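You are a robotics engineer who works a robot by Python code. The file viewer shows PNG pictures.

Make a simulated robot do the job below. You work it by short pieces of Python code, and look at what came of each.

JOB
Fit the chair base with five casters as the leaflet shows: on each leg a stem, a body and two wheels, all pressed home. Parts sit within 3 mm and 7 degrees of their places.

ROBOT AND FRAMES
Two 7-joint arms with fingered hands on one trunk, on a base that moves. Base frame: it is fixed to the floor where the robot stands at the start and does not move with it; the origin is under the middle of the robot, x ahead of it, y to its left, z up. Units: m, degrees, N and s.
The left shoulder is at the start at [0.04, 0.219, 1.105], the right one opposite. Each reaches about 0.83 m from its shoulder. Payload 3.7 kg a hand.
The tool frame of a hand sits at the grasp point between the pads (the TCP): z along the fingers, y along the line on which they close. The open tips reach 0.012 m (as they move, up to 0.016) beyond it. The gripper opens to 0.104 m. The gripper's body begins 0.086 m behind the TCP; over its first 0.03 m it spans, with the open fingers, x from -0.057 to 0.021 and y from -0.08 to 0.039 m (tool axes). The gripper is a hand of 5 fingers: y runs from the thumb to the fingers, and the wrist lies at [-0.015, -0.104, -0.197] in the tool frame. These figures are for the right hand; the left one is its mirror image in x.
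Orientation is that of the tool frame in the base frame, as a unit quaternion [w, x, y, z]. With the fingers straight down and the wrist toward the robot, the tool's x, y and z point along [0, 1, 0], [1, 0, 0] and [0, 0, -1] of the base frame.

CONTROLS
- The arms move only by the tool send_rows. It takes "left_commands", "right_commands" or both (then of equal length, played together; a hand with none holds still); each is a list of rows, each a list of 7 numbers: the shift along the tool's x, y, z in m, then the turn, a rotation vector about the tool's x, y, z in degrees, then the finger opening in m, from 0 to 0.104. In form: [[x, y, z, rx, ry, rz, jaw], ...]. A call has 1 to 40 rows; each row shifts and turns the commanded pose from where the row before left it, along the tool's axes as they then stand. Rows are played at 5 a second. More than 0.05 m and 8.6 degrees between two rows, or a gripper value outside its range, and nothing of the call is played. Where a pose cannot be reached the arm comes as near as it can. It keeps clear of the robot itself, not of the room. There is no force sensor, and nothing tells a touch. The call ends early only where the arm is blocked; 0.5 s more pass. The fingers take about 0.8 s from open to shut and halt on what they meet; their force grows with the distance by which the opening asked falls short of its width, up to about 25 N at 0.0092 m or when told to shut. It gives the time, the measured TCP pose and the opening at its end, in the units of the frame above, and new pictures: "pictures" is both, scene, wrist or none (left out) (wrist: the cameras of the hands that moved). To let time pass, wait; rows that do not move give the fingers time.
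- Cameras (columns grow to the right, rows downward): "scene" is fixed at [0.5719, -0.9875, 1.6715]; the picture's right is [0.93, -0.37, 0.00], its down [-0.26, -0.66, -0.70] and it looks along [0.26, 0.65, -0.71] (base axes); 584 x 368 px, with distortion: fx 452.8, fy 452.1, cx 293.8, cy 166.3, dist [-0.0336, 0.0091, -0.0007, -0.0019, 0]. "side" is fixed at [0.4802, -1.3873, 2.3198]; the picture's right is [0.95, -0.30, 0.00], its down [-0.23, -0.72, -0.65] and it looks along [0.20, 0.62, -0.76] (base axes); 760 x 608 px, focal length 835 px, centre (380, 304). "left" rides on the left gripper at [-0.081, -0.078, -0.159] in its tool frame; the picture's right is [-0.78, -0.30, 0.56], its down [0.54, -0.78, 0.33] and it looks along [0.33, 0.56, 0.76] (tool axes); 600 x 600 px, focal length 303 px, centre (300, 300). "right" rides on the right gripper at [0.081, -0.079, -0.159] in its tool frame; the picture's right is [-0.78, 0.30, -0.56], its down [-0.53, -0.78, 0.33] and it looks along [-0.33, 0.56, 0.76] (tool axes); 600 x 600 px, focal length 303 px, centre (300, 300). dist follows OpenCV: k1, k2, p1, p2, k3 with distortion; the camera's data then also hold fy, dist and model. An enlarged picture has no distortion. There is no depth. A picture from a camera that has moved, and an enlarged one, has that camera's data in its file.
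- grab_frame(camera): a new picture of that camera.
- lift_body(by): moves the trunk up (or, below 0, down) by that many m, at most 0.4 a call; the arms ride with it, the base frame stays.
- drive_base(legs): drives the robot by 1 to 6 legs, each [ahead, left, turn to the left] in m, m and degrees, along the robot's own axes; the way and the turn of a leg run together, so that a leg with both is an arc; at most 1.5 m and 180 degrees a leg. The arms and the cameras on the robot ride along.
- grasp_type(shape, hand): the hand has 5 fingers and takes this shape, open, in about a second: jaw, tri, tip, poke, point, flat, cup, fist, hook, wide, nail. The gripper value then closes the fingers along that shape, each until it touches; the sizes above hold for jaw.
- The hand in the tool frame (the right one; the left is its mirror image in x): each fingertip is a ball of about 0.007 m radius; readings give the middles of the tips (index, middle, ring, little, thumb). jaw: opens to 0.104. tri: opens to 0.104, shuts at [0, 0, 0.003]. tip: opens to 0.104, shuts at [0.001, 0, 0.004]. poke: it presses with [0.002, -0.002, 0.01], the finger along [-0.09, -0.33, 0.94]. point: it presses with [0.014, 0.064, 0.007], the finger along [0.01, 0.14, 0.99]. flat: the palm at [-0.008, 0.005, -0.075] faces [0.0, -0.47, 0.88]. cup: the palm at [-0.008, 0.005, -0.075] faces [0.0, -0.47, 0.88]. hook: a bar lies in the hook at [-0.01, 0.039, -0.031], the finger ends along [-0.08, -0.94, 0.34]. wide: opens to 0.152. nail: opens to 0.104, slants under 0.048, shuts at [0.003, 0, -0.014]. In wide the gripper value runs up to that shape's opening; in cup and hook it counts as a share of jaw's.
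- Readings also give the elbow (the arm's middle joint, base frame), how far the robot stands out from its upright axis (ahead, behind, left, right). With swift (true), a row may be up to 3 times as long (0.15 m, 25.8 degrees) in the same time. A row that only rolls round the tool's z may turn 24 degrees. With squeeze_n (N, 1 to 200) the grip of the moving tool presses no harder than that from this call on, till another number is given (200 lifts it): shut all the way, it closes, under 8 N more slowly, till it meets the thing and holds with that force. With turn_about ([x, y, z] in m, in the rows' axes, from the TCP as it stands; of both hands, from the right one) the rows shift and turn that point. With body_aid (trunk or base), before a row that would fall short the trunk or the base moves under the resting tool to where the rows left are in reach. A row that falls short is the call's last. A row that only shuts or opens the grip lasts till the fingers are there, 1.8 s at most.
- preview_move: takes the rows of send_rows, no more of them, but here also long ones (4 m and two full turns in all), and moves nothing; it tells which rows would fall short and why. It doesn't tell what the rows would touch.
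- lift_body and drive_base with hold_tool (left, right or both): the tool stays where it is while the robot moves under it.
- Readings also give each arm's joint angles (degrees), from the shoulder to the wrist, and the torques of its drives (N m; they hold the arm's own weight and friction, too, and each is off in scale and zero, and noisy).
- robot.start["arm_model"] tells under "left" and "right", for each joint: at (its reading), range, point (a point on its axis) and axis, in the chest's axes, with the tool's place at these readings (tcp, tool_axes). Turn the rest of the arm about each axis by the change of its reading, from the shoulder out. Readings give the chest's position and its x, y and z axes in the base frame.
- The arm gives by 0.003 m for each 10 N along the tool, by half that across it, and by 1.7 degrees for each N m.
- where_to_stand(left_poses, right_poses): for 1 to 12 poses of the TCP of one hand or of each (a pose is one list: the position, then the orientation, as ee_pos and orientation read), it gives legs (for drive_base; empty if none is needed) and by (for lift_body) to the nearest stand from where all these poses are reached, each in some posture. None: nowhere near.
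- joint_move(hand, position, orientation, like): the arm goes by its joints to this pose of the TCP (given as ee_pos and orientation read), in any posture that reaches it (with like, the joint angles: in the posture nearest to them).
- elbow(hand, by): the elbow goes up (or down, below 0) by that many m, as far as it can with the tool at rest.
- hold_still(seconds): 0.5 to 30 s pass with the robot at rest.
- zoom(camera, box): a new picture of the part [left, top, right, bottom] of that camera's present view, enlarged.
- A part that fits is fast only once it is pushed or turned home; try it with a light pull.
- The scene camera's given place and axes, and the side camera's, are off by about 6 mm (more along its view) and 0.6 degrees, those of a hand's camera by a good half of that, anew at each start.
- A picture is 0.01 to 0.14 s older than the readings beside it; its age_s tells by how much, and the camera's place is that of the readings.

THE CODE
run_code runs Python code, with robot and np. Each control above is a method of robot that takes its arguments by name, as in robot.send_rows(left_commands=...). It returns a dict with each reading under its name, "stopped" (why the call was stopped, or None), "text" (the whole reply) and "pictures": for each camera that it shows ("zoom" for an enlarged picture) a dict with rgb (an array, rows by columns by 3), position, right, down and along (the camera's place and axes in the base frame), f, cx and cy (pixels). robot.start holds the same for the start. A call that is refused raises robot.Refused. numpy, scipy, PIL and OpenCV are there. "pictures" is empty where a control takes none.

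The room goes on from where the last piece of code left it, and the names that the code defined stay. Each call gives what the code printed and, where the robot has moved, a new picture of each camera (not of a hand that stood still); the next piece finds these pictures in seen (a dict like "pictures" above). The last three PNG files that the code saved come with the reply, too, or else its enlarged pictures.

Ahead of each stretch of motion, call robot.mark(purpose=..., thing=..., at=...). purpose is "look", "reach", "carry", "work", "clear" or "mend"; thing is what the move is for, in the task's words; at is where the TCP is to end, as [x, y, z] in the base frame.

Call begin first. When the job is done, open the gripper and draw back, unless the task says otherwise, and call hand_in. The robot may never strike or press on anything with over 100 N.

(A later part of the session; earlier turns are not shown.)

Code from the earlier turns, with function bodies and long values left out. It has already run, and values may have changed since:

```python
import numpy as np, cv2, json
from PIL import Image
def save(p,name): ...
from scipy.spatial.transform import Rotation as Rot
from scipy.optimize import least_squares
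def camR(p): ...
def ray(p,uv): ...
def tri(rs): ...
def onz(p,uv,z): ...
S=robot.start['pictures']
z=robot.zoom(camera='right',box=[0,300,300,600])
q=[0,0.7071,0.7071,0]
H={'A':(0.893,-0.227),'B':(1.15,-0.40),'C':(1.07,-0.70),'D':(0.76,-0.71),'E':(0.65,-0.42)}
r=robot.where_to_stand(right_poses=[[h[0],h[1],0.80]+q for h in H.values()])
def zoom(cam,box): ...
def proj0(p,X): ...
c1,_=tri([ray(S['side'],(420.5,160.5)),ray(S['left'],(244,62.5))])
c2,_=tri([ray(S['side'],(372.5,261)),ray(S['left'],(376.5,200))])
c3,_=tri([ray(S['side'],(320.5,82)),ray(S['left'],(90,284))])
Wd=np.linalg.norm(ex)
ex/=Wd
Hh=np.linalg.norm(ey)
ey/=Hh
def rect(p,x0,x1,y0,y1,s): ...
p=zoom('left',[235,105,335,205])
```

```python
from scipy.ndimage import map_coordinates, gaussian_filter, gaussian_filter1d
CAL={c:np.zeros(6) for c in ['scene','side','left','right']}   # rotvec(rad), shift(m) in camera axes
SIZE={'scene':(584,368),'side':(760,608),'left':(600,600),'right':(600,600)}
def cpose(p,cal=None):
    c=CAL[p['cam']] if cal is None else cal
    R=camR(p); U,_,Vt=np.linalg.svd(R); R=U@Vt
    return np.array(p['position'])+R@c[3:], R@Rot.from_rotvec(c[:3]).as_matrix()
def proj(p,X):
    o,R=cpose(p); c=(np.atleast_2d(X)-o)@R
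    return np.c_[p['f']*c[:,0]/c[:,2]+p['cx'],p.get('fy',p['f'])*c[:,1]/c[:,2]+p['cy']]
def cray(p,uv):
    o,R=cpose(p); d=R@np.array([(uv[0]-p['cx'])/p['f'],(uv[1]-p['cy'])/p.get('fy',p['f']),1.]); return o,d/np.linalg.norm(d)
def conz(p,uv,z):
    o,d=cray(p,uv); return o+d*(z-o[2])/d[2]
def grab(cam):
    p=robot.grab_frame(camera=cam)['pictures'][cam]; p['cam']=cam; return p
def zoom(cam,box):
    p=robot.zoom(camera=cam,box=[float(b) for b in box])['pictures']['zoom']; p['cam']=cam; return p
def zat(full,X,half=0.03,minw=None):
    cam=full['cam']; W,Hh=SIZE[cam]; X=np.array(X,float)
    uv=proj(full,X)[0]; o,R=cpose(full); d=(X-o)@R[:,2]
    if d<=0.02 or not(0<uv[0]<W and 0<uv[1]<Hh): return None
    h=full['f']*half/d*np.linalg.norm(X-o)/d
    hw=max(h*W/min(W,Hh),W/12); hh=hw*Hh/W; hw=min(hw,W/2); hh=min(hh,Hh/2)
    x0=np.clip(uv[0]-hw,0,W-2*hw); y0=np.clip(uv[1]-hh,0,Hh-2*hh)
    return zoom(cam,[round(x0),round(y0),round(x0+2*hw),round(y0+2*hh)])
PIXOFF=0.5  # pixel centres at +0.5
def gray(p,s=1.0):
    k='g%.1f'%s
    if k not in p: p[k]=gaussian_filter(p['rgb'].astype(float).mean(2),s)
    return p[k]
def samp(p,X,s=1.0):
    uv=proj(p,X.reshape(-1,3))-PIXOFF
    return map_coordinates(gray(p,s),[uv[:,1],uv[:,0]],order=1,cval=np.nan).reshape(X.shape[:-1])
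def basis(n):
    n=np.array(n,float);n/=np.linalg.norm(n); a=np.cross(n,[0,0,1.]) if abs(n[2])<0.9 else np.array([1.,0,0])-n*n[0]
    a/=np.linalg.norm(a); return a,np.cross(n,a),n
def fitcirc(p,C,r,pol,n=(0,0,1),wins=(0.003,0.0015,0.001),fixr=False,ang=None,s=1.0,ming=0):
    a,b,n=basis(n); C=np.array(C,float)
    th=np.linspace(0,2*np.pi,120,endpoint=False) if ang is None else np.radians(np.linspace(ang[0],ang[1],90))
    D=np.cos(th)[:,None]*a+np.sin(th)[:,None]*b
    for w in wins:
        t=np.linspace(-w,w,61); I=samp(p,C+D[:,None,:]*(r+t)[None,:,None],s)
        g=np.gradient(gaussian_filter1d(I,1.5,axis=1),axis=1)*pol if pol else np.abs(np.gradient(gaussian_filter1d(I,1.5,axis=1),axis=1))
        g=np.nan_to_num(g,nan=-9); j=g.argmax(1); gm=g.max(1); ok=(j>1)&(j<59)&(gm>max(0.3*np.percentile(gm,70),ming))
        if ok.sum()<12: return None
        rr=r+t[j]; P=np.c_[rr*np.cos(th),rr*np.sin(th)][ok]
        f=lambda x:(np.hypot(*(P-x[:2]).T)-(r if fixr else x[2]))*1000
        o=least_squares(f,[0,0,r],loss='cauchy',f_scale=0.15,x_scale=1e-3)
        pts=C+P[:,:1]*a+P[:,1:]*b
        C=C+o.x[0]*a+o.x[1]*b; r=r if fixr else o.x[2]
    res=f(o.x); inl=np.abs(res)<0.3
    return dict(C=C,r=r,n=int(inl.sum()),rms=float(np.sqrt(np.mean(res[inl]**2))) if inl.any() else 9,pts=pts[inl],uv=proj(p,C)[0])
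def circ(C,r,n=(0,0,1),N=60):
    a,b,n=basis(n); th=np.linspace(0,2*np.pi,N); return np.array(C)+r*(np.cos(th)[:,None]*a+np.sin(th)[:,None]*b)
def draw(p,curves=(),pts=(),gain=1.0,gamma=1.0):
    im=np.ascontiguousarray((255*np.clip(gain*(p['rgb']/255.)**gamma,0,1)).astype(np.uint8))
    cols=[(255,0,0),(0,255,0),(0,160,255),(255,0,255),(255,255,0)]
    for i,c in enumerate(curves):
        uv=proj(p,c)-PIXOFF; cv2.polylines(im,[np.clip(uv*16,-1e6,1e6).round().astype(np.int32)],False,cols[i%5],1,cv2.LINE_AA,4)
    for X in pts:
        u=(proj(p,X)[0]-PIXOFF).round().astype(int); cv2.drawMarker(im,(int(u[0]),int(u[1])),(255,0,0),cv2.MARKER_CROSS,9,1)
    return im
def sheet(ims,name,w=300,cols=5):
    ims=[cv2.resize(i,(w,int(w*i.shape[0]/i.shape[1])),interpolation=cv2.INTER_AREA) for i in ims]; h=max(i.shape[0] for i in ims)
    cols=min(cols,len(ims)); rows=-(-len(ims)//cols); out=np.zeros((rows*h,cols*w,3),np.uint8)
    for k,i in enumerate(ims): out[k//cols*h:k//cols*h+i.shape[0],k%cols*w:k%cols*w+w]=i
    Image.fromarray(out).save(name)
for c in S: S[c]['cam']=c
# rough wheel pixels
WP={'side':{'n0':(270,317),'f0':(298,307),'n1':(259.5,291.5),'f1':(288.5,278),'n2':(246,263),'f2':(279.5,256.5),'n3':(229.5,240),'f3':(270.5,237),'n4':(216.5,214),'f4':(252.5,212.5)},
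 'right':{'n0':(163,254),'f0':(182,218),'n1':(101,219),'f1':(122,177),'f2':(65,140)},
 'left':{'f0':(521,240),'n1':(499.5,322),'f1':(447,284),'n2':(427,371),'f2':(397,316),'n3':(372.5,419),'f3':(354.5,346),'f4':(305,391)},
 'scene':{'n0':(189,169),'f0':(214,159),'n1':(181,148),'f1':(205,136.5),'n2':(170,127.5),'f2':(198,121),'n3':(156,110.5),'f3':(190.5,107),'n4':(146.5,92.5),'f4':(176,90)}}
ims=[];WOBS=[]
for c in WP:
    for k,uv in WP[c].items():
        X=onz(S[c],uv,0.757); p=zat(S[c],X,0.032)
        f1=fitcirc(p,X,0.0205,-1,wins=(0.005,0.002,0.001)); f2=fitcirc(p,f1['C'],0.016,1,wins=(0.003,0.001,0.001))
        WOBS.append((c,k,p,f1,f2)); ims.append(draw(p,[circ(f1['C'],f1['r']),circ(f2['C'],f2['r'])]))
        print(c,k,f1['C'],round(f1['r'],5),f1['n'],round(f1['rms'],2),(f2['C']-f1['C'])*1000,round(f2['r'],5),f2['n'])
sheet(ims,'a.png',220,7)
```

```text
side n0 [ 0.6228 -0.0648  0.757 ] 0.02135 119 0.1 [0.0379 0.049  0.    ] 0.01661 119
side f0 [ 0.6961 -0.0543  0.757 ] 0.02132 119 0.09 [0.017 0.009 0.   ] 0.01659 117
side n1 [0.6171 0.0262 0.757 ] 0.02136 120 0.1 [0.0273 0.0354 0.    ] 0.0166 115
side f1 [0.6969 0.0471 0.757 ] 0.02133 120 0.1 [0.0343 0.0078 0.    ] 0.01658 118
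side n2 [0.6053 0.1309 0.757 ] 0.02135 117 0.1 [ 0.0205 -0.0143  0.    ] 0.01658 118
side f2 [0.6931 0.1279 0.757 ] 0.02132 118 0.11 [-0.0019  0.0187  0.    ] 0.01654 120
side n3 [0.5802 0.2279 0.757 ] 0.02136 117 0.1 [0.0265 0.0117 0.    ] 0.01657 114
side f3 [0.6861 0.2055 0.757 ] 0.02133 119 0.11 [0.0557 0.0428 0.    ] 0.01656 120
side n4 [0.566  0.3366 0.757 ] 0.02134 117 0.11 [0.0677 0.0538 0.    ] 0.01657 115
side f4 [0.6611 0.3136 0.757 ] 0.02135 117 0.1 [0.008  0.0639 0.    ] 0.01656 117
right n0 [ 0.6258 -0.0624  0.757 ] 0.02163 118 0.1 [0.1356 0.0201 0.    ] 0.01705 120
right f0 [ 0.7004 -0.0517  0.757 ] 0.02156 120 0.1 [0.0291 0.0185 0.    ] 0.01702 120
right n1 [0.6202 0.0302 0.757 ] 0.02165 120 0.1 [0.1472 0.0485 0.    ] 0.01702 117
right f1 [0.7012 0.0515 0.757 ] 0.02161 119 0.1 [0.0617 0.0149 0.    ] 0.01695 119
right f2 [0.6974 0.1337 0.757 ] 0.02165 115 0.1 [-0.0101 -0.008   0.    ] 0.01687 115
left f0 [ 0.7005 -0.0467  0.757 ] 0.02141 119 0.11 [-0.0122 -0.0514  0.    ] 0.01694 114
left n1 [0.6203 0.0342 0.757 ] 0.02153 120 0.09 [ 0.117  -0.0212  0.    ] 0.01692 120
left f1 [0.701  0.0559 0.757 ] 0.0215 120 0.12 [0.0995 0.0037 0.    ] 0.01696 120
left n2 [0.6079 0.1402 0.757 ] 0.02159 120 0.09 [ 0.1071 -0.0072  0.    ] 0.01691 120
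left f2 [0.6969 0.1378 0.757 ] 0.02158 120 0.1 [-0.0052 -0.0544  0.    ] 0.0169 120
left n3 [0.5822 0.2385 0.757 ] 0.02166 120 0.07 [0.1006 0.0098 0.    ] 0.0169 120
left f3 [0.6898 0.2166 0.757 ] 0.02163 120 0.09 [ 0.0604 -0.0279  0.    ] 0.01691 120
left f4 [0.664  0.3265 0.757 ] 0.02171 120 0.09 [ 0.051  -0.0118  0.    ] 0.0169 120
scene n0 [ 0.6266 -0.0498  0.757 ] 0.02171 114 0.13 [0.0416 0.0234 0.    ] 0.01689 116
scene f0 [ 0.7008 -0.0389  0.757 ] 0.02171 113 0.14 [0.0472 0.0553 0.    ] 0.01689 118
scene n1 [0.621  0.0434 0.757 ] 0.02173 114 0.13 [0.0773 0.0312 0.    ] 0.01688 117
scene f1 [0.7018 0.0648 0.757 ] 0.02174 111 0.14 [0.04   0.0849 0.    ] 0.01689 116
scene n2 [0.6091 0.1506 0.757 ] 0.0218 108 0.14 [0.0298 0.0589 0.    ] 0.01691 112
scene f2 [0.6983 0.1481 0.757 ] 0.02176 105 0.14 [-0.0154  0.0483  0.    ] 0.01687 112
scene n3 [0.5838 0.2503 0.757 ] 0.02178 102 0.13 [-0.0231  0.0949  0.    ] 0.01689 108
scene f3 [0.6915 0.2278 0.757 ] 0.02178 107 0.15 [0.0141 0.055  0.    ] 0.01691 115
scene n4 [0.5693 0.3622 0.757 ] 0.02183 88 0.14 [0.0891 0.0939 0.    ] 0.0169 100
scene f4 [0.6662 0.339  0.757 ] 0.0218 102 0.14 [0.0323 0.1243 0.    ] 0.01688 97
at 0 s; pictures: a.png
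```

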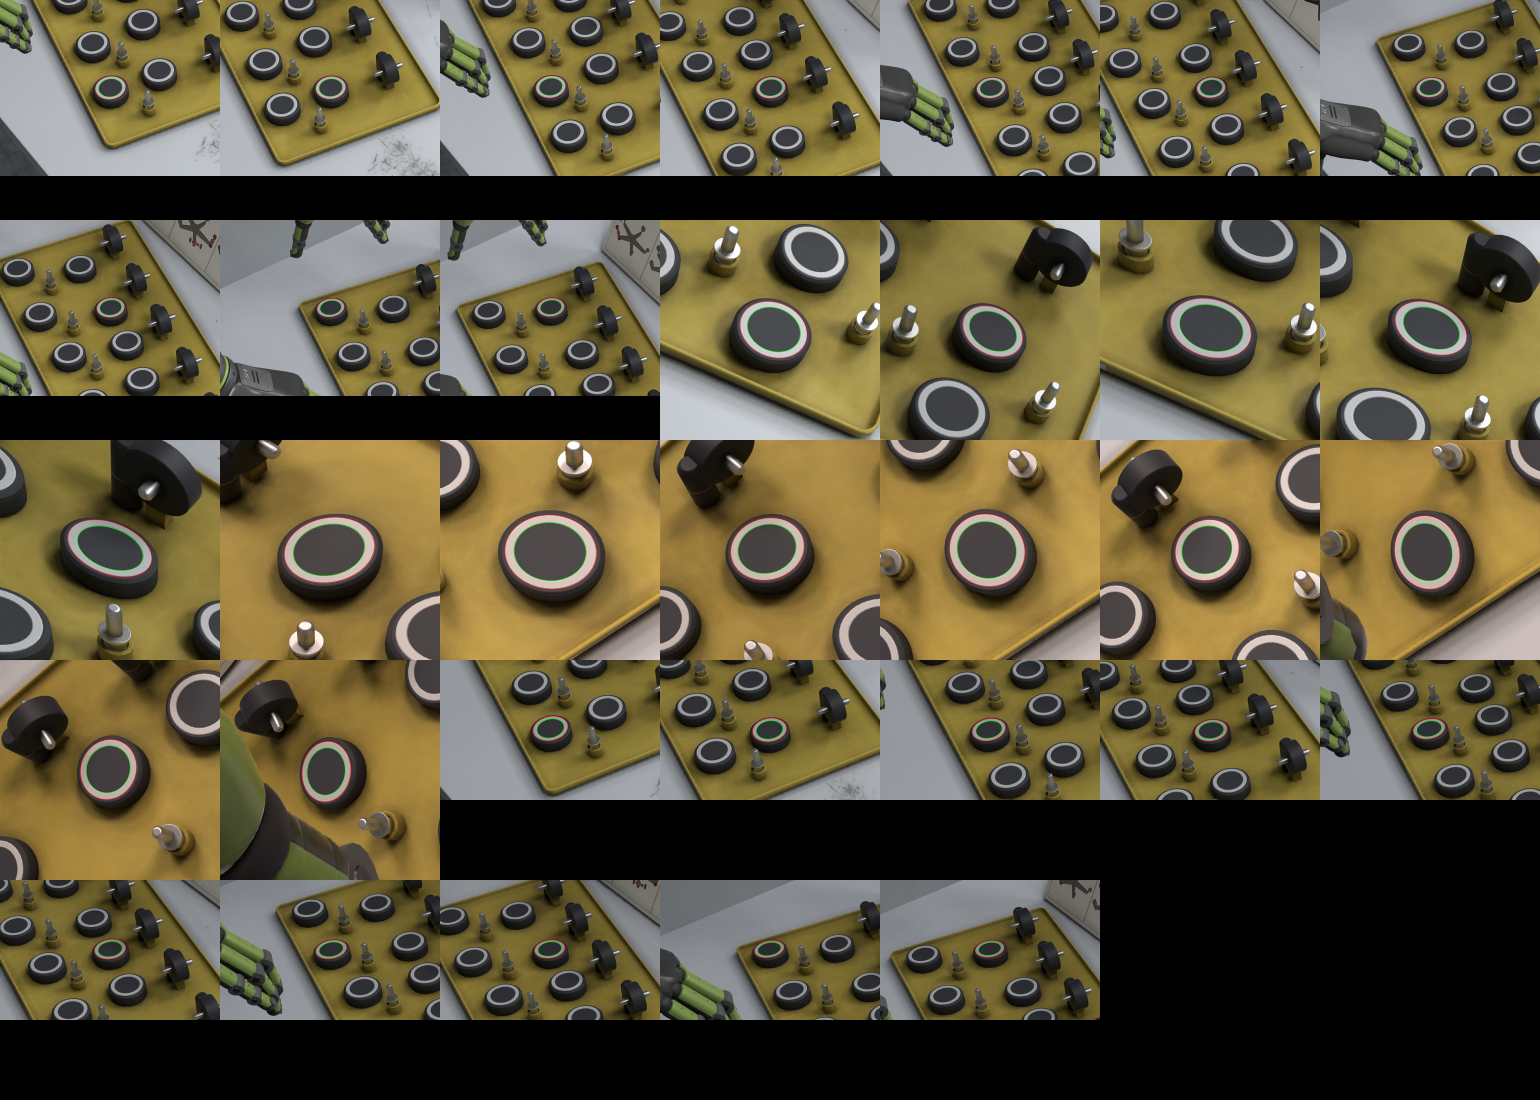

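```python
HP={'side':dict(A=(395.5,339.5),B=(526,368.7),C=(548,490),D=(408,538),E=(318,432)),
    'scene':dict(A=(301,181),B=(417,199.5),C=(459,310.5),E=(234.5,267.5)),
    'right':dict(A=(302,212),B=(377,193)),'left':dict(A=(553.7,66.3))}
ims=[];HOBS=[]
for c in HP:
    for k,uv in HP[c].items():
        X=onz(S[c],uv,0.768); p=zat(S[c],X,0.03)
        f1=fitcirc(p,X,0.006,1,wins=(0.004,0.002,0.001)); 
        f2=fitcirc(p,f1['C'],0.017,0,wins=(0.002,0.001,0.001))
        HOBS.append((c,k,p,f1,f2))
        u=proj(p,X)[0].astype(int); h=int(p['f']*0.028/np.linalg.norm(X-p['position'])*(1.5 if c in('left','right') else 1))
        im=draw(p,[circ(f1['C'],f1['r']),circ(f2['C'],f2['r'])],gamma=0.5)
        ims.append(im[max(0,u[1]-h):u[1]+h,max(0,u[0]-h):u[0]+h])
        print(c,k,f1['C'],round(f1['r'],5),f1['n'],round(f1['rms'],2),(f2['C']-f1['C'])*1000,round(f2['r'],5),f2['n'])
sheet(ims,'a.png',300,4)
```

```text
side A [ 0.89   -0.2344  0.768 ] 0.00563 103 0.1 [0.0858 0.5068 0.    ] 0.01691 69
side B [ 1.1462 -0.4061  0.768 ] 0.00566 106 0.08 [0.1422 0.3666 0.    ] 0.01699 68
side C [ 1.0636 -0.7016  0.768 ] 0.00661 97 0.13 [-0.2621 -0.3574  0.    ] 0.01674 58
side D [ 0.7556 -0.7135  0.768 ] 0.00639 88 0.11 [-0.2022  0.3775  0.    ] 0.01693 65
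side E [ 0.648  -0.4246  0.768 ] 0.00566 101 0.09 [-0.0303  0.3446  0.    ] 0.017 58
scene A [ 0.897  -0.2227  0.768 ] 0.00572 106 0.12 [0.1461 0.6466 0.    ] 0.01725 72
scene B [ 1.1558 -0.3971  0.768 ] 0.00572 96 0.12 [0.3244 0.454  0.    ] 0.01723 70
scene C [ 1.0704 -0.6976  0.768 ] 0.00675 106 0.12 [-0.1598 -0.2425  0.    ] 0.01688 73
scene E [ 0.6512 -0.4169  0.768 ] 0.00578 98 0.09 [-0.0372  0.5067  0.    ] 0.01717 59
right A [ 0.8831 -0.2206  0.768 ] 0.00573 31 0.17 [ 0.2219 -0.2477  0.    ] 0.01668 30
right B [ 1.1468 -0.3939  0.768 ] 0.00615 37 0.11 [-0.9566 -0.0211  0.    ] 0.01641 19
left A [ 0.8982 -0.2292  0.768 ] 0.00686 99 0.09 [-0.6047  0.465   0.    ] 0.01715 54
at 0 s; pictures: a.png
```

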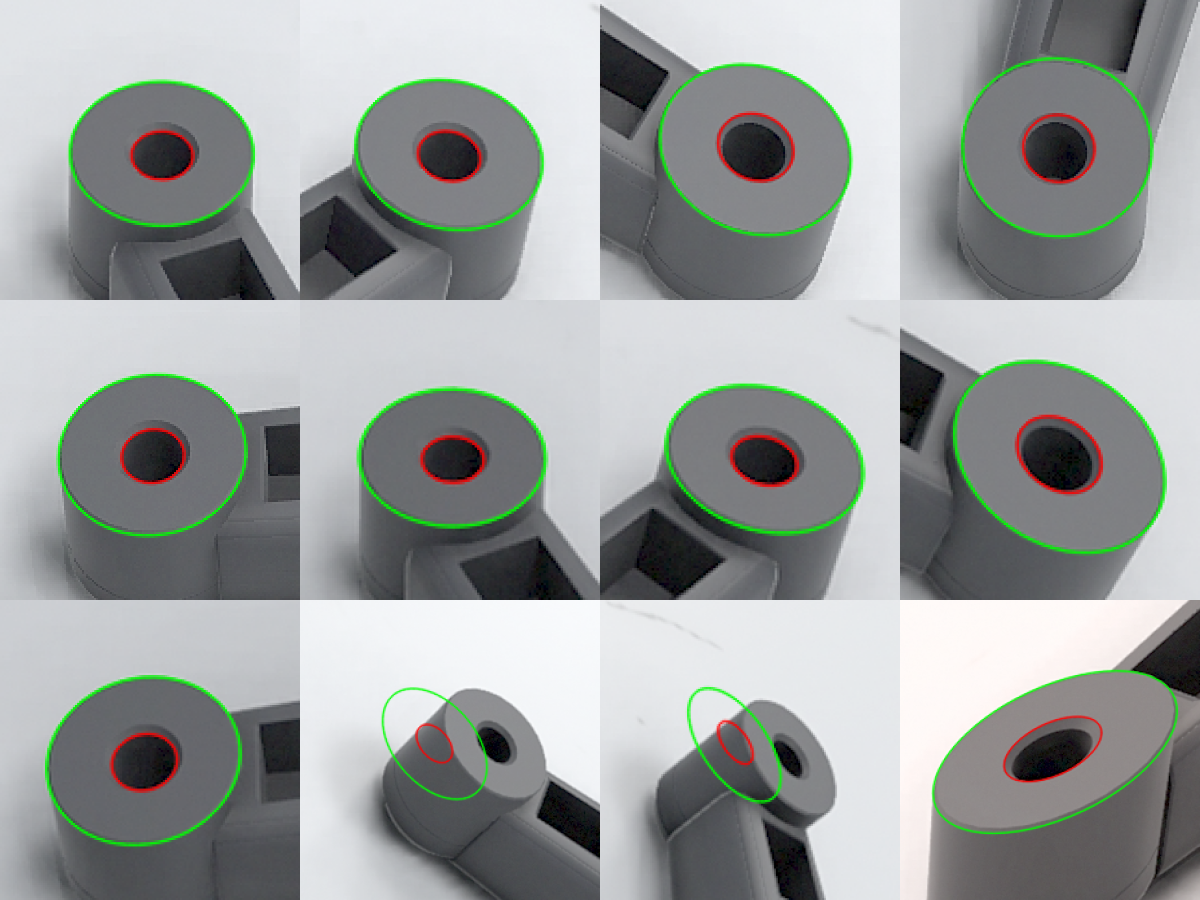

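```python
def edges(p,C,r,pol,n=(0,0,1),w=0.001,th=None,s=1.0,log=True):
    a,b,n=basis(n)
    if th is None: th=np.linspace(0,2*np.pi,90,endpoint=False)
    D=np.cos(th)[:,None]*a+np.sin(th)[:,None]*b
    t=np.linspace(-w,w,61); I=samp(p,C+D[:,None,:]*(r+t)[None,:,None],s)
    if log: I=np.sqrt(I+1)
    g=np.gradient(gaussian_filter1d(I,1.5,axis=1),t,axis=1)*1e-3; g=g*pol if pol else np.abs(g)
    g=np.nan_to_num(g,nan=-9); j=g.argmax(1); gm=g.max(1); ok=(j>1)&(j<59)&(gm>0.25)
    return (C+D*(r+t[j])[:,None])[ok],gm[ok]
def fitboss(p,C,wins=(0.003,0.0015,0.0007,0.0005),hole=True):
    C=np.array(C,float)
    for w in wins:
        P1,g1=edges(p,C,0.017,0,w=w); P2,g2=edges(p,C,0.0067,1,w=min(w,0.0005))
        if w>0.001 or not hole: P2=P2[:0]
        f=lambda x:np.r_[np.hypot(*(P1[:,:2]-C[:2]-x).T)-0.017,np.hypot(*(P2[:,:2]-C[:2]-x).T)-0.0067]*1000
        o=least_squares(f,[0,0],loss='cauchy',f_scale=0.2,x_scale=1e-3); res=f(o.x); C=C+np.r_[o.x,0]
    inl=np.abs(res)<0.35
    return dict(C=C,n=int(inl.sum()),rms=float(np.sqrt(np.mean(res[inl]**2))))
OBS=[]  # (cam, posekey, position, R, xy normalised, feature, sigma rad)
def addobs(p,name,X=None,uv=None,sig=0.0002):
    if uv is None: uv=proj(p,X)[0]
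    xy=np.array([(uv[0]-p['cx'])/p['f'],(uv[1]-p['cy'])/p.get('fy',p['f'])])
    R=camR(p); U,_,Vt=np.linalg.svd(R); R=U@Vt
    key=(p['cam'],)+tuple(np.round(p['position'],4))
    if X is not None and name not in FEAT: FEAT[name]=np.array(X,float)
    d=np.linalg.norm(FEAT[name]-p['position'])
    OBS.append(dict(cam=p['cam'],key=key,o=np.array(p['position'],float),R=R,xy=xy,f=name,sig=sig/d))
FEAT={}
for c,k,p,f1,f2 in WOBS: addobs(p,'w'+k,f1['C'],sig=0.00012)
ims=[]
for c,k,p,f1,f2 in HOBS:
    X=f2['C']
    if c=='right':
        u0=proj(p,X)[0]; h=int(p['f']*0.028/np.linalg.norm(X-p['position'])*1.5)
        X=conz(p,u0+np.array([60,-3] if k=='A' else [55,12])*h/150,0.768)
    f=fitboss(p,X); addobs(p,'h'+k,f['C'],sig=0.0002 if c in('side','scene') else 0.0003)
    u=proj(p,X)[0].astype(int); h=int(p['f']*0.028/np.linalg.norm(X-p['position'])*(1.5 if c in('left','right') else 1))
    im=draw(p,[circ(f['C'],0.017),circ(f['C'],0.0067)],gamma=0.5); ims.append(im[max(0,u[1]-h):u[1]+h,max(0,u[0]-h):u[0]+h])
    print(c,k,f)
sheet(ims,'a.png',300,4)
```

```text
side A {'C': array([ 0.8906, -0.2337,  0.768 ]), 'n': 112, 'rms': 0.21058430256920227}
side B {'C': array([ 1.1466, -0.4053,  0.768 ]), 'n': 113, 'rms': 0.2117020569447085}
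side C {'C': array([ 1.0636, -0.7016,  0.768 ]), 'n': 139, 'rms': 0.17365194135109266}
side D {'C': array([ 0.7553, -0.7132,  0.768 ]), 'n': 123, 'rms': 0.19592930644546555}
side E {'C': array([ 0.6483, -0.4238,  0.768 ]), 'n': 121, 'rms': 0.22342454866194483}
scene A {'C': array([ 0.8976, -0.2218,  0.768 ]), 'n': 102, 'rms': 0.20763706104841206}
scene B {'C': array([ 1.1564, -0.3964,  0.768 ]), 'n': 116, 'rms': 0.20639474054254092}
scene C {'C': array([ 1.0703, -0.6976,  0.768 ]), 'n': 127, 'rms': 0.16885886306132894}
scene E {'C': array([ 0.6515, -0.4161,  0.768 ]), 'n': 103, 'rms': 0.19933524248127046}
right A {'C': array([ 0.8992, -0.236 ,  0.768 ]), 'n': 122, 'rms': 0.1836582232443683}
right B {'C': array([ 1.1598, -0.4112,  0.768 ]), 'n': 113, 'rms': 0.19359113592873248}
left A {'C': array([ 0.8983, -0.2292,  0.768 ]), 'n': 140, 'rms': 0.15704370620638253}
at 0 s; pictures: a.png
```

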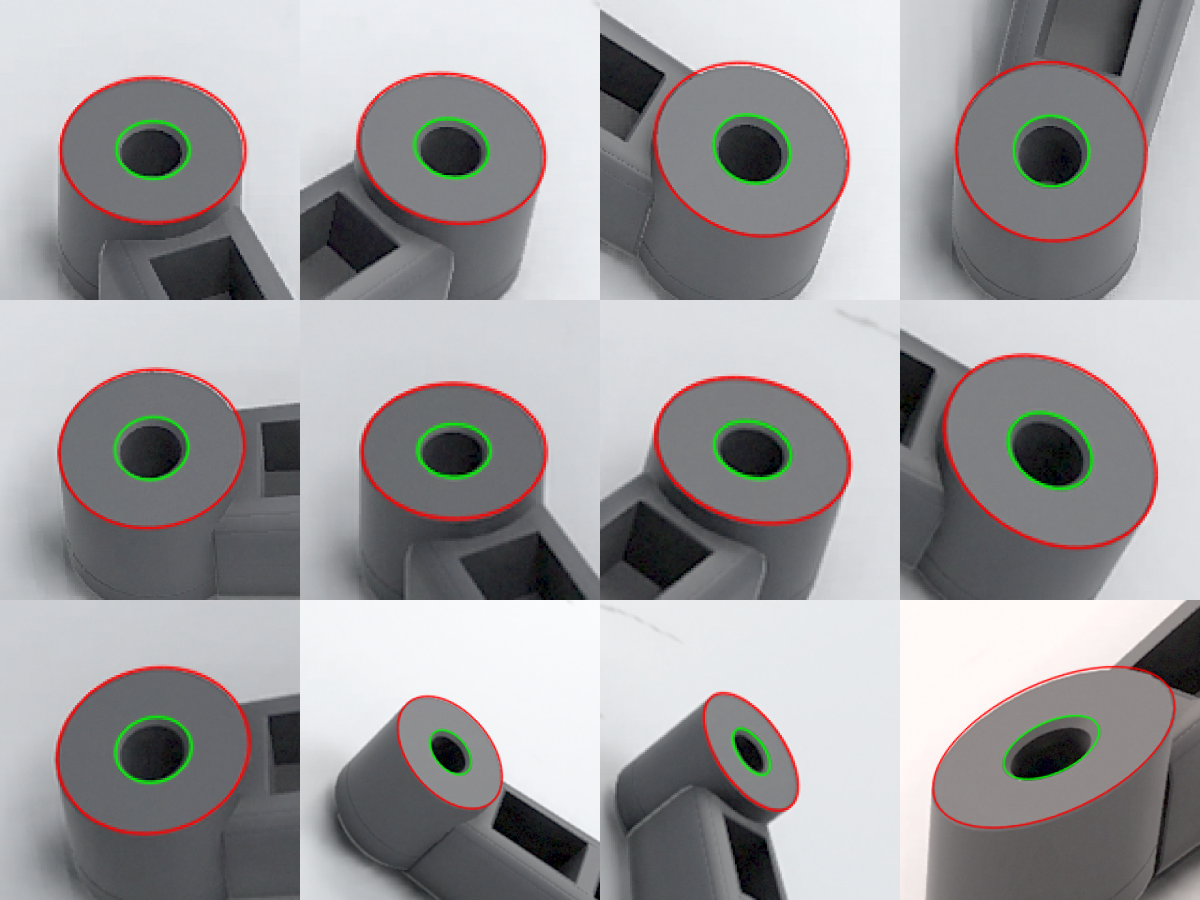

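```python
from scipy.sparse import lil_matrix
PLANES={'wheel':lambda n:n[0]=='w','hole':lambda n:n[0]=='h','stem':lambda n:n[0]=='s'}
POSEN={}
def BA(verbose=True,tn=0.0003,rn=0.08):
    cams=list(CAL); fs=sorted({o['f'] for o in OBS}); keys=sorted({o['key'] for o in OBS if o['cam'] in('left','right')})
    ci={c:i for i,c in enumerate(cams)}; fi={f:i for i,f in enumerate(fs)}; ki={k:i for i,k in enumerate(keys)}
    nc,nf,nk=len(cams),len(fs),len(keys)
    x0=np.r_[np.concatenate([CAL[c] for c in cams]),np.concatenate([FEAT[f] for f in fs]),np.concatenate([POSEN.get(k,np.zeros(6)) for k in keys])]
    O=np.array([o['o'] for o in OBS]);R=np.array([o['R'] for o in OBS]);XY=np.array([o['xy'] for o in OBS]);SG=np.array([o['sig'] for o in OBS])
    IC=np.array([ci[o['cam']] for o in OBS]);IF=np.array([fi[o['f']] for o in OBS]);IK=np.array([ki.get(o['key'],nk) for o in OBS])
    pri=np.array([[np.radians(.4)]*3+[.004,.004,.008]]*2+[[np.radians(.25)]*3+[.002,.002,.004]]*2)
    pk=np.array([np.radians(rn)]*3+[tn]*3)
    groups=[[fi[f] for f in fs if g(f)] for g in PLANES.values()]; groups=[g for g in groups if len(g)>1]
    pents=sorted({f[2:] for f in fs if f[0]=='h'}); pents=[[fi['h'+k+s] for k in 'ABCDE'] for s in pents if all('h'+k+s in fi for k in 'ABCDE')]
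    def res(x,split=False):
        C=x[:6*nc].reshape(-1,6);F=x[6*nc:6*nc+3*nf].reshape(-1,3);K=x[6*nc+3*nf:].reshape(-1,6)
        D=C[IC]+np.vstack([K,np.zeros(6)])[IK]
        v=np.einsum('nij,ni->nj',R,F[IF]-O)-D[:,3:]
        v=Rot.from_rotvec(-D[:,:3]).apply(v)
        e=(v[:,:2]/v[:,2:]-XY)/SG[:,None]
        if split: return e
        e=e/(1+(e**2).sum(1,keepdims=True)/9)**0.25
        out=[e.ravel(),(C/pri).ravel(),(K/pk).ravel()]
        for g in groups: out.append((F[g,2]-F[g,2].mean())/0.0001)
        for g in pents:
            z=F[g,0]+1j*F[g,1]; z=z-z.mean(); w=np.exp(-2j*np.pi*np.arange(5)/5); a=(z/w).mean(); d=z-a*w
            out.append(np.r_[d.real,d.imag]/0.0001)
        return np.concatenate(out)
    o=least_squares(res,x0,x_scale=1e-3,method='lm'); x=o.x
    for i,c in enumerate(cams): CAL[c]=x[6*i:6*i+6].copy()
    for f,i in fi.items(): FEAT[f]=x[6*nc+3*i:6*nc+3*i+3].copy()
    for k,i in ki.items(): POSEN[k]=x[6*nc+3*nf+6*i:][:6].copy()
    e=res(x,True); cov=np.linalg.pinv(o.jac.T@o.jac); sd=np.sqrt(np.diag(cov))
    global FSD; FSD={f:sd[6*nc+3*i:6*nc+3*i+3] for f,i in fi.items()}
    if verbose:
        print('rms',np.sqrt((e**2).mean()).round(2),'worst',[(OBS[i]['cam'],OBS[i]['f'],e[i].round(1)) for i in np.argsort(-np.abs(e).max(1))[:3]])
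        for i,c in enumerate(cams): print(c,np.degrees(CAL[c][:3]).round(2),(CAL[c][3:]*1000).round(1),'sd',np.degrees(sd[6*i:6*i+3]).round(2),(sd[6*i+3:6*i+6]*1000).round(1))
BA()
for f in FEAT: print(f,FEAT[f],(FSD[f]*1000).round(1))
Hs=np.array([FEAT['h'+k] for k in 'ABCDE']); ctr=Hs.mean(0); print(ctr,np.linalg.norm(Hs-ctr,axis=1),np.degrees(np.arctan2(*(Hs-ctr)[:,1::-1].T)))
```

```text
rms 0.32 worst [('scene', 'wf1', array([ 0.8, -0.8])), ('scene', 'wf2', array([-0.1,  0.8])), ('scene', 'hB', array([ 0.6, -0.1]))]
scene [-0.39 -0.04 -0.18] [-0.8 -4.4  2.7] sd [0.04 0.09 0.09] [2.3 1.9 3.6]
side [ 0.21  0.04 -0.14] [-0.8  1.1 -7. ] sd [0.05 0.08 0.1 ] [2.7 2.2 6. ]
left [0.06 0.3  0.04] [ 0.8 -1.  -1.7] sd [0.14 0.13 0.12] [1.6 1.5 2.2]
right [ 0.2  -0.09 -0.05] [-1.2  0.   1.8] sd [0.12 0.1  0.12] [1.6 1.5 2.1]
wn0 [ 0.6238 -0.0609  0.7612] [1.9 1.5 2.5]
wf0 [ 0.6973 -0.0501  0.7612] [2.  1.6 2.5]
wn1 [0.618  0.0305 0.7612] [1.9 1.6 2.5]
wf1 [0.698  0.0518 0.7612] [2.1 1.7 2.5]
wn2 [0.606  0.1358 0.7612] [2.  1.8 2.5]
wf2 [0.6941 0.1332 0.7612] [2.1 1.8 2.5]
wn3 [0.5807 0.2332 0.7612] [2.1 2.  2.5]
wf3 [0.6871 0.2112 0.7612] [2.2 2.  2.5]
wn4 [0.5662 0.3426 0.7612] [2.2 2.3 2.5]
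wf4 [0.6618 0.3199 0.7612] [2.3 2.3 2.5]
hA [ 0.8921 -0.2309  0.7738] [2.3 1.8 2.5]
hB [ 1.1493 -0.4023  0.7738] [2.9 2.3 2.5]
hC [ 1.0659 -0.6999  0.7738] [2.7 2.9 2.5]
hD [ 0.7571 -0.7125  0.7738] [2.1 2.6 2.5]
hE [ 0.6496 -0.4227  0.7738] [1.8 1.9 2.5]
[ 0.9028 -0.4937  0.7738] [0.2629 0.2629 0.263  0.2629 0.263 ] [  92.3272   20.3424  -51.6609 -123.6646  164.3386]
at 0 s; pictures: none, as the robot has not moved
```

```python
SP={'side':{0:(292,322),1:(277.5,293.5),2:(264,267),3:(250.5,242),4:(237,218)},'right':{0:(207,250),1:(143.5,217),2:(67.5,177)},'left':{0:(588.5,225),1:(510.5,282),2:(443,332),3:(382,377),4:(328,416)}}
ST={}
for k in range(5):
    rs=[cray(S[c],SP[c][k]) for c in SP if k in SP[c] and c!='side']
    ST[k]=tri(rs)[0] if len(rs)>1 else conz(S['left'],SP['left'][k],ST[1][2]); print(k,ST[k])
PS={c:zat(S[c],ST[1],0.025) for c in ['left','right','scene']}
sheet([PS[c]['rgb'] for c in PS],'a.png',600,3)
Bx=tri([cray(S['left'],(424,243)),cray(S['right'],(152,148))])[0]; print(Bx)
PB={c:zat(S[c],Bx,0.04) for c in ['left','right','scene']}
sheet([draw(PB[c],gamma=0.6) for c in PB],'b.png',600,3)
```

```text
0 [ 0.6683 -0.1071  0.7661]
1 [ 0.6534 -0.0077  0.7671]
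2 [0.6373 0.0902 0.7709]
3 [0.6231 0.1906 0.7671]
4 [0.6091 0.2898 0.7671]
[0.7559 0.0445 0.7876]
at 0 s; pictures: a.png, b.png
```

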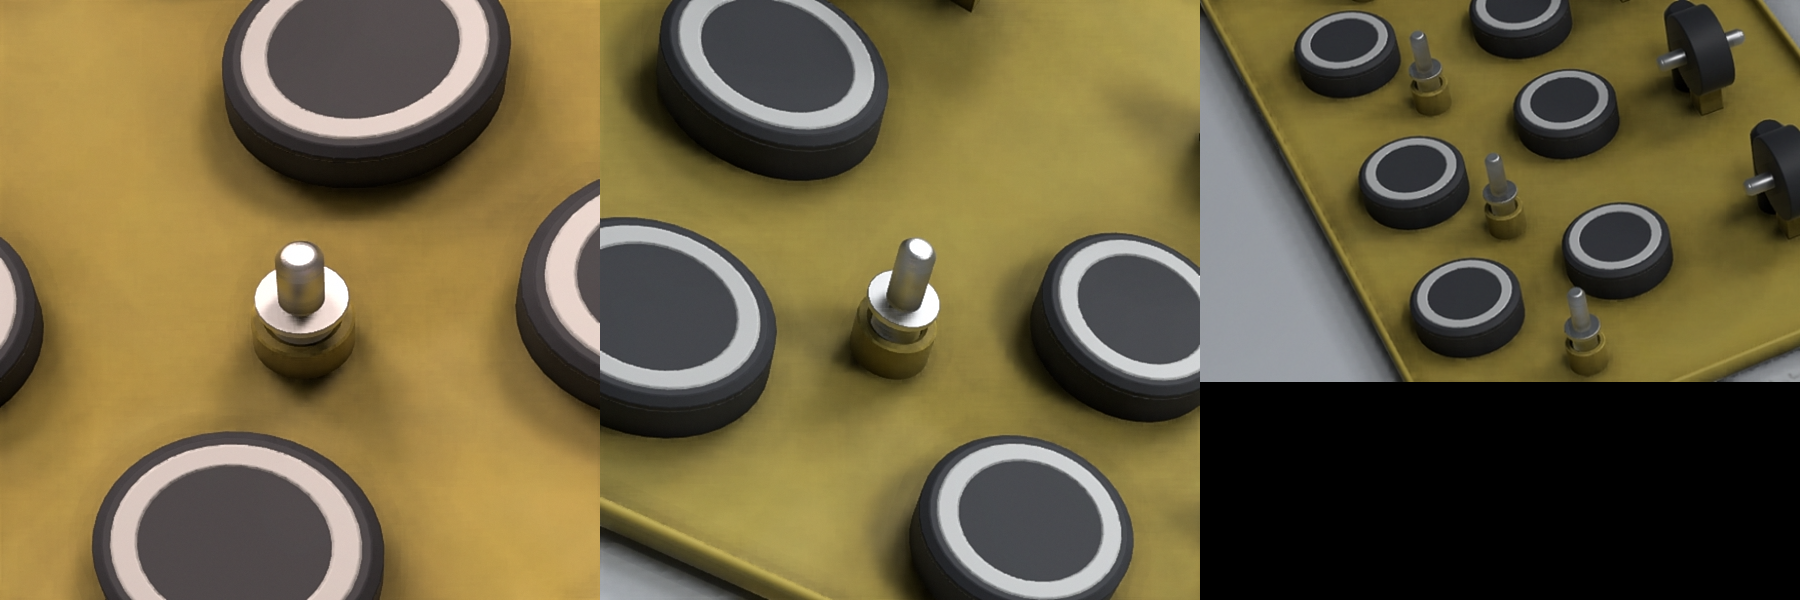

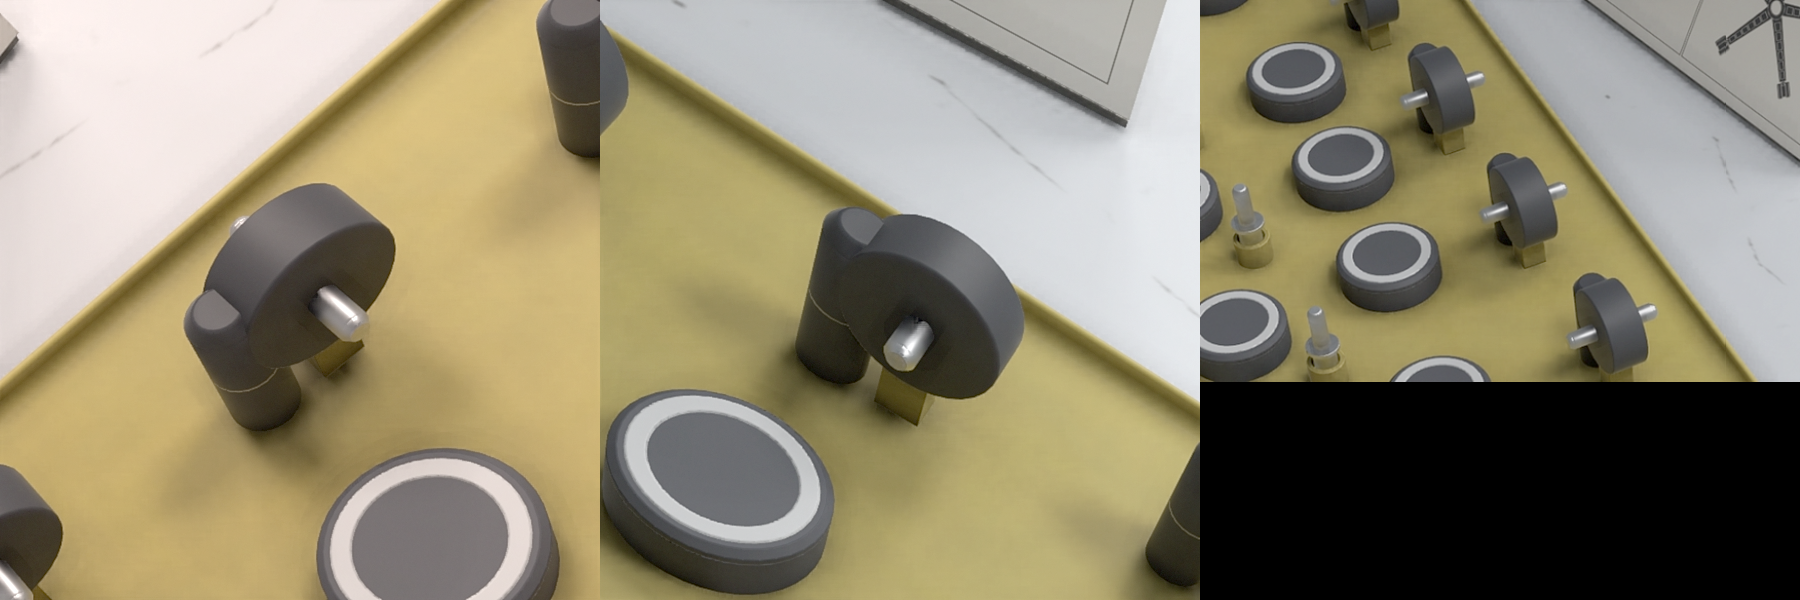

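```python
k=584/600
print('stem top',tri([cray(PS['left'],(298,255)),cray(PS['right'],(316,248)),cray(PS['scene'],(294*k,157*k))]))
print('collar',tri([cray(PS['left'],(302,298)),cray(PS['right'],(304,299))]))
print('axle near',tri([cray(PB['left'],(358,325)),cray(PB['right'],(301,357)),cray(PB['scene'],(283*k,216*k))]))
print('sock top',tri([cray(PB['left'],(212,313)),cray(PB['right'],(258,228))]))
print('block corner',tri([cray(PB['left'],(330,377)),cray(PB['right'],(317,426))]))
print('leaflet corner',tri([cray(S['left'],(376.5,200)),cray(PB['right'],(527,126))]))
# ---- generic edge based fitter: prims = (centre, axis, radius, halflength, flags) in part frame
def hitcyl(o,D,c,a,r,h):
    # nearest positive t of rays o+t*D with finite cylinder
    w=o-c; da=D@a; wa=w@a; Dp=D-da[:,None]*a; wp=w-wa*a
    A=(Dp**2).sum(1)+1e-12;B=Dp@wp;Cc=wp@wp-r*r; disc=B*B-A*Cc; s=np.sqrt(np.maximum(disc,0))
    t0=(-B-s)/A;t1=(-B+s)/A; da=np.where(np.abs(da)<1e-9,1e-9,da)
    u0=np.minimum((-h-wa)/da,(h-wa)/da);u1=np.maximum((-h-wa)/da,(h-wa)/da)
    lo=np.maximum(t0,u0);hi=np.minimum(t1,u1)
    return np.where((disc>0)&(lo<hi),lo,np.inf)
def cyl(c,a,r,h,b=0.0,rim=(1,1),side=1,occ=1,pol=0): return dict(c=np.array(c,float),a=np.array(a,float),r=r,h=h,b=b,rim=rim,side=side,occ=occ,pol=pol)
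def medges(prims,o,N=48,M=12):
    # edge points and tangents (part frame) seen from o (part frame); fixed count
    P=[];T=[]
    for q in prims:
        e1,e2,a=basis(q['a']); c,r,h,b=q['c'],q['r'],q['h'],q['b']
        th=np.linspace(0,2*np.pi,N,endpoint=False); D=np.cos(th)[:,None]*e1+np.sin(th)[:,None]*e2; Tt=np.cross(a,D)
        for s,fl in zip((-1,1),q['rim']):
            if not fl: continue
            X=c+s*(h-b)*a+(r-b)*D
            if b>0:
                v=o-X; v/=np.linalg.norm(v,axis=1)[:,None]; vd=(v*D).sum(1); va=s*(v@a)
                sil=(vd*va<0); ph=np.where(sil,np.arctan2(np.abs(vd),np.abs(va)),np.pi/4)
                X=X+b*(np.cos(ph)[:,None]*D+np.sin(ph)[:,None]*s*a)
            P.append(X);T.append(Tt)
        if q['side']:
            w=o-c; wp=w-(w@a)*a; d=np.linalg.norm(wp); u=wp/d; v=np.cross(a,u); ca=min(r/d,1); sa=np.sqrt(1-ca*ca)
            ts=np.linspace(-(h-b),h-b,M+2)[1:-1]
            for s in(-1,1): P.append(c+r*(ca*u+s*sa*v)+ts[:,None]*a); T.append(np.tile(a,(M,1)))
    return np.vstack(P),np.vstack(T)
def mvis(prims,o,P,eps=0.00025):
    D=P-o; L=np.linalg.norm(D,axis=1); D=D/L[:,None]; vis=np.ones(len(P),bool)
    for q in prims:
        if q['occ']: vis&=hitcyl(o,D,q['c'],q['a'],q['r']-eps-0.35*q['b'],max(q['h']-eps-0.35*q['b'],1e-5))>L-1e-4
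    return vis
def colimg(p,s=1.0):
    if 'ci' not in p: p['ci']=np.dstack([gaussian_filter(np.sqrt(p['rgb'][...,i].astype(float)+4),s) for i in range(3)])
    return p['ci']
def mfit(pics,model,x0,prior=None,wins=(0.003,0.002,0.001,0.0007,0.0005),mask=None,ming=0.12):
    # model(x)->(prims,R,t) ; prior = sd per parameter around x0
    x0=np.array(x0,float);x=x0.copy(); prior=np.array(prior,float); CP=[cpose(p) for p in pics]
    def pts(x,full=False):
        prims,R,t=model(x); out=[]
        for p,(o,Rc) in zip(pics,CP):
            ol=(o-t)@R; P,T=medges(prims,ol); W=P@R.T+t; c=(W-o)@Rc
            uv=np.c_[p['f']*c[:,0]/c[:,2]+p['cx'],p['f']*c[:,1]/c[:,2]+p['cy']]
            if full:
                c2=(W+1e-4*T@R.T-o)@Rc; d=np.c_[p['f']*c2[:,0]/c2[:,2]+p['cx'],p['f']*c2[:,1]/c2[:,2]+p['cy']]-uv
                n=np.c_[-d[:,1],d[:,0]]; n/=np.linalg.norm(n,axis=1)[:,None]+1e-12
                v=mvis(prims,ol,P)
                if mask is not None: v&=mask(p,o,W,P)
                out.append((uv,n,v,p['f']/c[:,2]))
            else: out.append(uv)
        return out
    for w in wins:
        M=[]
        for p,(uv,n,v,sc) in zip(pics,pts(x,True)):
            idx=np.where(v)[0]; t=np.linspace(-1,1,41); Lw=np.maximum(w*sc[idx],2.0)
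            Q=uv[idx,None,:]+n[idx,None,:]*(Lw[:,None]*t)[...,None]-PIXOFF; ci=colimg(p)
            I=np.stack([map_coordinates(ci[...,i],[Q[...,1],Q[...,0]],order=1,cval=np.nan) for i in range(3)],-1)
            g=np.linalg.norm(np.gradient(gaussian_filter1d(I,1.0,axis=1),axis=1),axis=-1)/(Lw[:,None]*0.05); g=np.nan_to_num(g)
            pk=np.zeros_like(g); pk[:,1:-1]=np.where((g[:,1:-1]>=g[:,:-2])&(g[:,1:-1]>=g[:,2:]),g[:,1:-1],0)
            j=(pk*(1-0.6*t**2)).argmax(1); gm=pk[np.arange(len(j)),j]; ok=gm>ming
            M.append((idx[ok],(uv[idx]+n[idx]*(Lw*t[j])[:,None])[ok],n[idx][ok],sc[idx][ok],np.minimum(gm[ok]/0.5,1)))
        s=max(w/4,0.00015)
        def res(x,raw=False):
            e=np.concatenate([((uv[i]-q)*n).sum(1)/sc for uv,(i,q,n,sc,g) in zip(pts(x),M)])
            if raw: return e
            G=np.concatenate([m[4] for m in M])
            return np.r_[np.sign(e)*np.sqrt(np.log1p((e/s)**2))*G*0.5,(x-x0)/prior]
        o=least_squares(res,x,x_scale=prior,max_nfev=12); x=o.x
    e=res(x,True); sd=np.sqrt(np.diag(np.linalg.pinv(o.jac.T@o.jac)))
    vis=[uv[v] for uv,n,v,sc in pts(x,True)]
    return dict(x=x,sd=sd,n=int((np.abs(e)<0.0003).sum()),N=sum(len(v) for v in vis),vis=vis,pics=pics)
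def mshow(f,name=None,gamma=0.6,w=500,cols=3,pad=0.35):
    ims=[]
    for p,uv in zip(f['pics'],f['vis']):
        c=(uv.min(0)+uv.max(0))/2; h=(uv.max(0)-uv.min(0)).max()*(0.5+pad); s=w/(2*h)
        A=np.array([[s,0,w/2-s*(c[0]-PIXOFF)],[0,s,w/2-s*(c[1]-PIXOFF)]])
        im=cv2.warpAffine(draw(p,gamma=gamma),A,(w,w),flags=cv2.INTER_CUBIC)
        for u in (uv-c)*s+w/2: cv2.circle(im,(int(u[0]*16),int(u[1]*16)),14,(255,0,0),-1,cv2.LINE_AA,4)
        ims.append(im)
    if name: sheet(ims,name,w,cols)
    return ims
EZ=np.array([0,0,1.]);EX=np.array([1.,0,0]);EY=np.array([0,1.,0])
def Rz(a): return Rot.from_euler('z',a,degrees=True).as_matrix()
def Rv(v): return Rot.from_rotvec(v,degrees=True).as_matrix()
```

```text
stem top (array([ 0.6538, -0.0073,  0.7895]), [np.float64(0.3), np.float64(0.4), np.float64(0.3)])
collar (array([ 0.6537, -0.0078,  0.7674]), [np.float64(0.0), np.float64(0.0)])
axle near (array([0.745 , 0.0371, 0.7821]), [np.float64(0.2), np.float64(0.3), np.float64(0.2)])
sock top (array([0.7647, 0.062 , 0.7904]), [np.float64(0.4), np.float64(0.4)])
block corner (array([0.7737, 0.042 , 0.7242]), [np.float64(3.7), np.float64(3.7)])
leaflet corner (array([0.9252, 0.0581, 0.7365]), [np.float64(0.5), np.float64(0.5)])
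at 0 s; pictures: none, as the robot has not moved
```

```python
def stem_prims(rp=0.004,hp=0.022,rc=0.008,tc=0.002,rl=0.0055,hl=0.022,holder=None):
    P=[cyl([0,0,hp/2-0.001],EZ,rp,hp/2+0.001,b=0.0015,rim=(0,1)),cyl([0,0,-tc/2],EZ,rc,tc/2),cyl([0,0,-tc-hl/2],EZ,rl,hl/2,b=0.001,rim=(1,0))]
    if holder is not None: P.append(cyl([0,0,-holder[1]-holder[2]/2],EZ,holder[0],holder[2]/2))
    return P
def m(x): return stem_prims(x[3],x[4],x[5],x[6],holder=x[7:10]),np.eye(3),x[:3]
f=mfit(list(PS.values()),m,[0.6537,-0.0078,0.7674,0.004,0.022,0.008,0.002,0.009,0.011,0.014],[.001]*3+[.001,.002,.001,.001,.001,.003,.004],wins=(0.0015,0.001,0.0007,0.0005))
print(f['x']*1000,f['sd']*1000,f['n'],f['N']); mshow(f,'a.png')
# body frame: origin socket bottom centre, x toward disc, y along axle
def body_prims(rs=0.009,hs=0.048,off=0.02,ha=0.04,rd=0.022,td=0.008,ra=0.004,la=0.023):
    return [cyl([0,0,hs/2],EZ,rs,hs/2,b=0.002),cyl([off,0,ha],EY,rd,td,b=0.001),cyl([off,0,ha],EY,ra,la,b=0.0015)]
def m(x): return body_prims(*x[4:]),Rz(np.degrees(x[3])),x[:3]
f=mfit(list(PB.values()),m,[0.7647,0.062,0.742,np.radians(-80),0.009,0.048,0.02,0.04,0.022,0.008,0.004,0.023],[.002]*3+[.1]+[.001,.003,.003,.003,.002,.002,.001,.002],wins=(0.003,0.003,0.002,0.0015,0.001,0.0007,0.0005))
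print(f['x']*1000,np.degrees(f['x'][3]),f['sd']*1000,f['n'],f['N']); mshow(f,'b.png'); fb=f
def wheel_prims(r=0.025,t=0.018,b=0.002):
    # origin at the middle of the outer (ring) face, z outward
    return [cyl([0,0,-t/2],EZ,r,t/2,b=b),cyl([0,0,0],EZ,0.0214,0,rim=(0,1),side=0,occ=0),cyl([0,0,0],EZ,0.0167,0,rim=(0,1),side=0,occ=0)]
def m(x): return wheel_prims(*x[3:]),np.eye(3),x[:3]
f=mfit([p for c,k_,p,_,_ in WOBS if k_=='f0'],m,np.r_[FEAT['wf0'],0.025,0.018,0.002],[.001]*3+[.002,.003,.001],wins=(0.002,0.0015,0.001,0.0007,0.0005))
print(f['x']*1000,f['sd']*1000,f['n'],f['N']); mshow(f,'c.png',w=400,cols=4)
```

```text
[653.701   -7.7211 767.6275   3.5209  22.6108   7.8861   0.1029   9.0644  10.3483  13.1472] [0.0299 0.0223 0.1102 0.0431 0.1383 0.0242 0.1414 0.0327 0.1684 0.1773] 563 807
[  763.1552    61.1252   742.8077 -1423.2589     8.8521    47.7776    20.498     37.9702    21.1717     8.7912     4.1087    21.9205] -81.54672559286409 [0.0635 0.0708 0.1621 2.385  0.065  0.2345 0.0872 0.1688 0.0443 0.0433 0.0594 0.062 ] 429 665
[697.3314 -49.8995 760.9645  25.122   18.7275   3.1926] [0.0253 0.0292 0.0483 0.0396 0.1607 0.1646] 585 777
at 0 s; pictures: a.png, b.png, c.png
```

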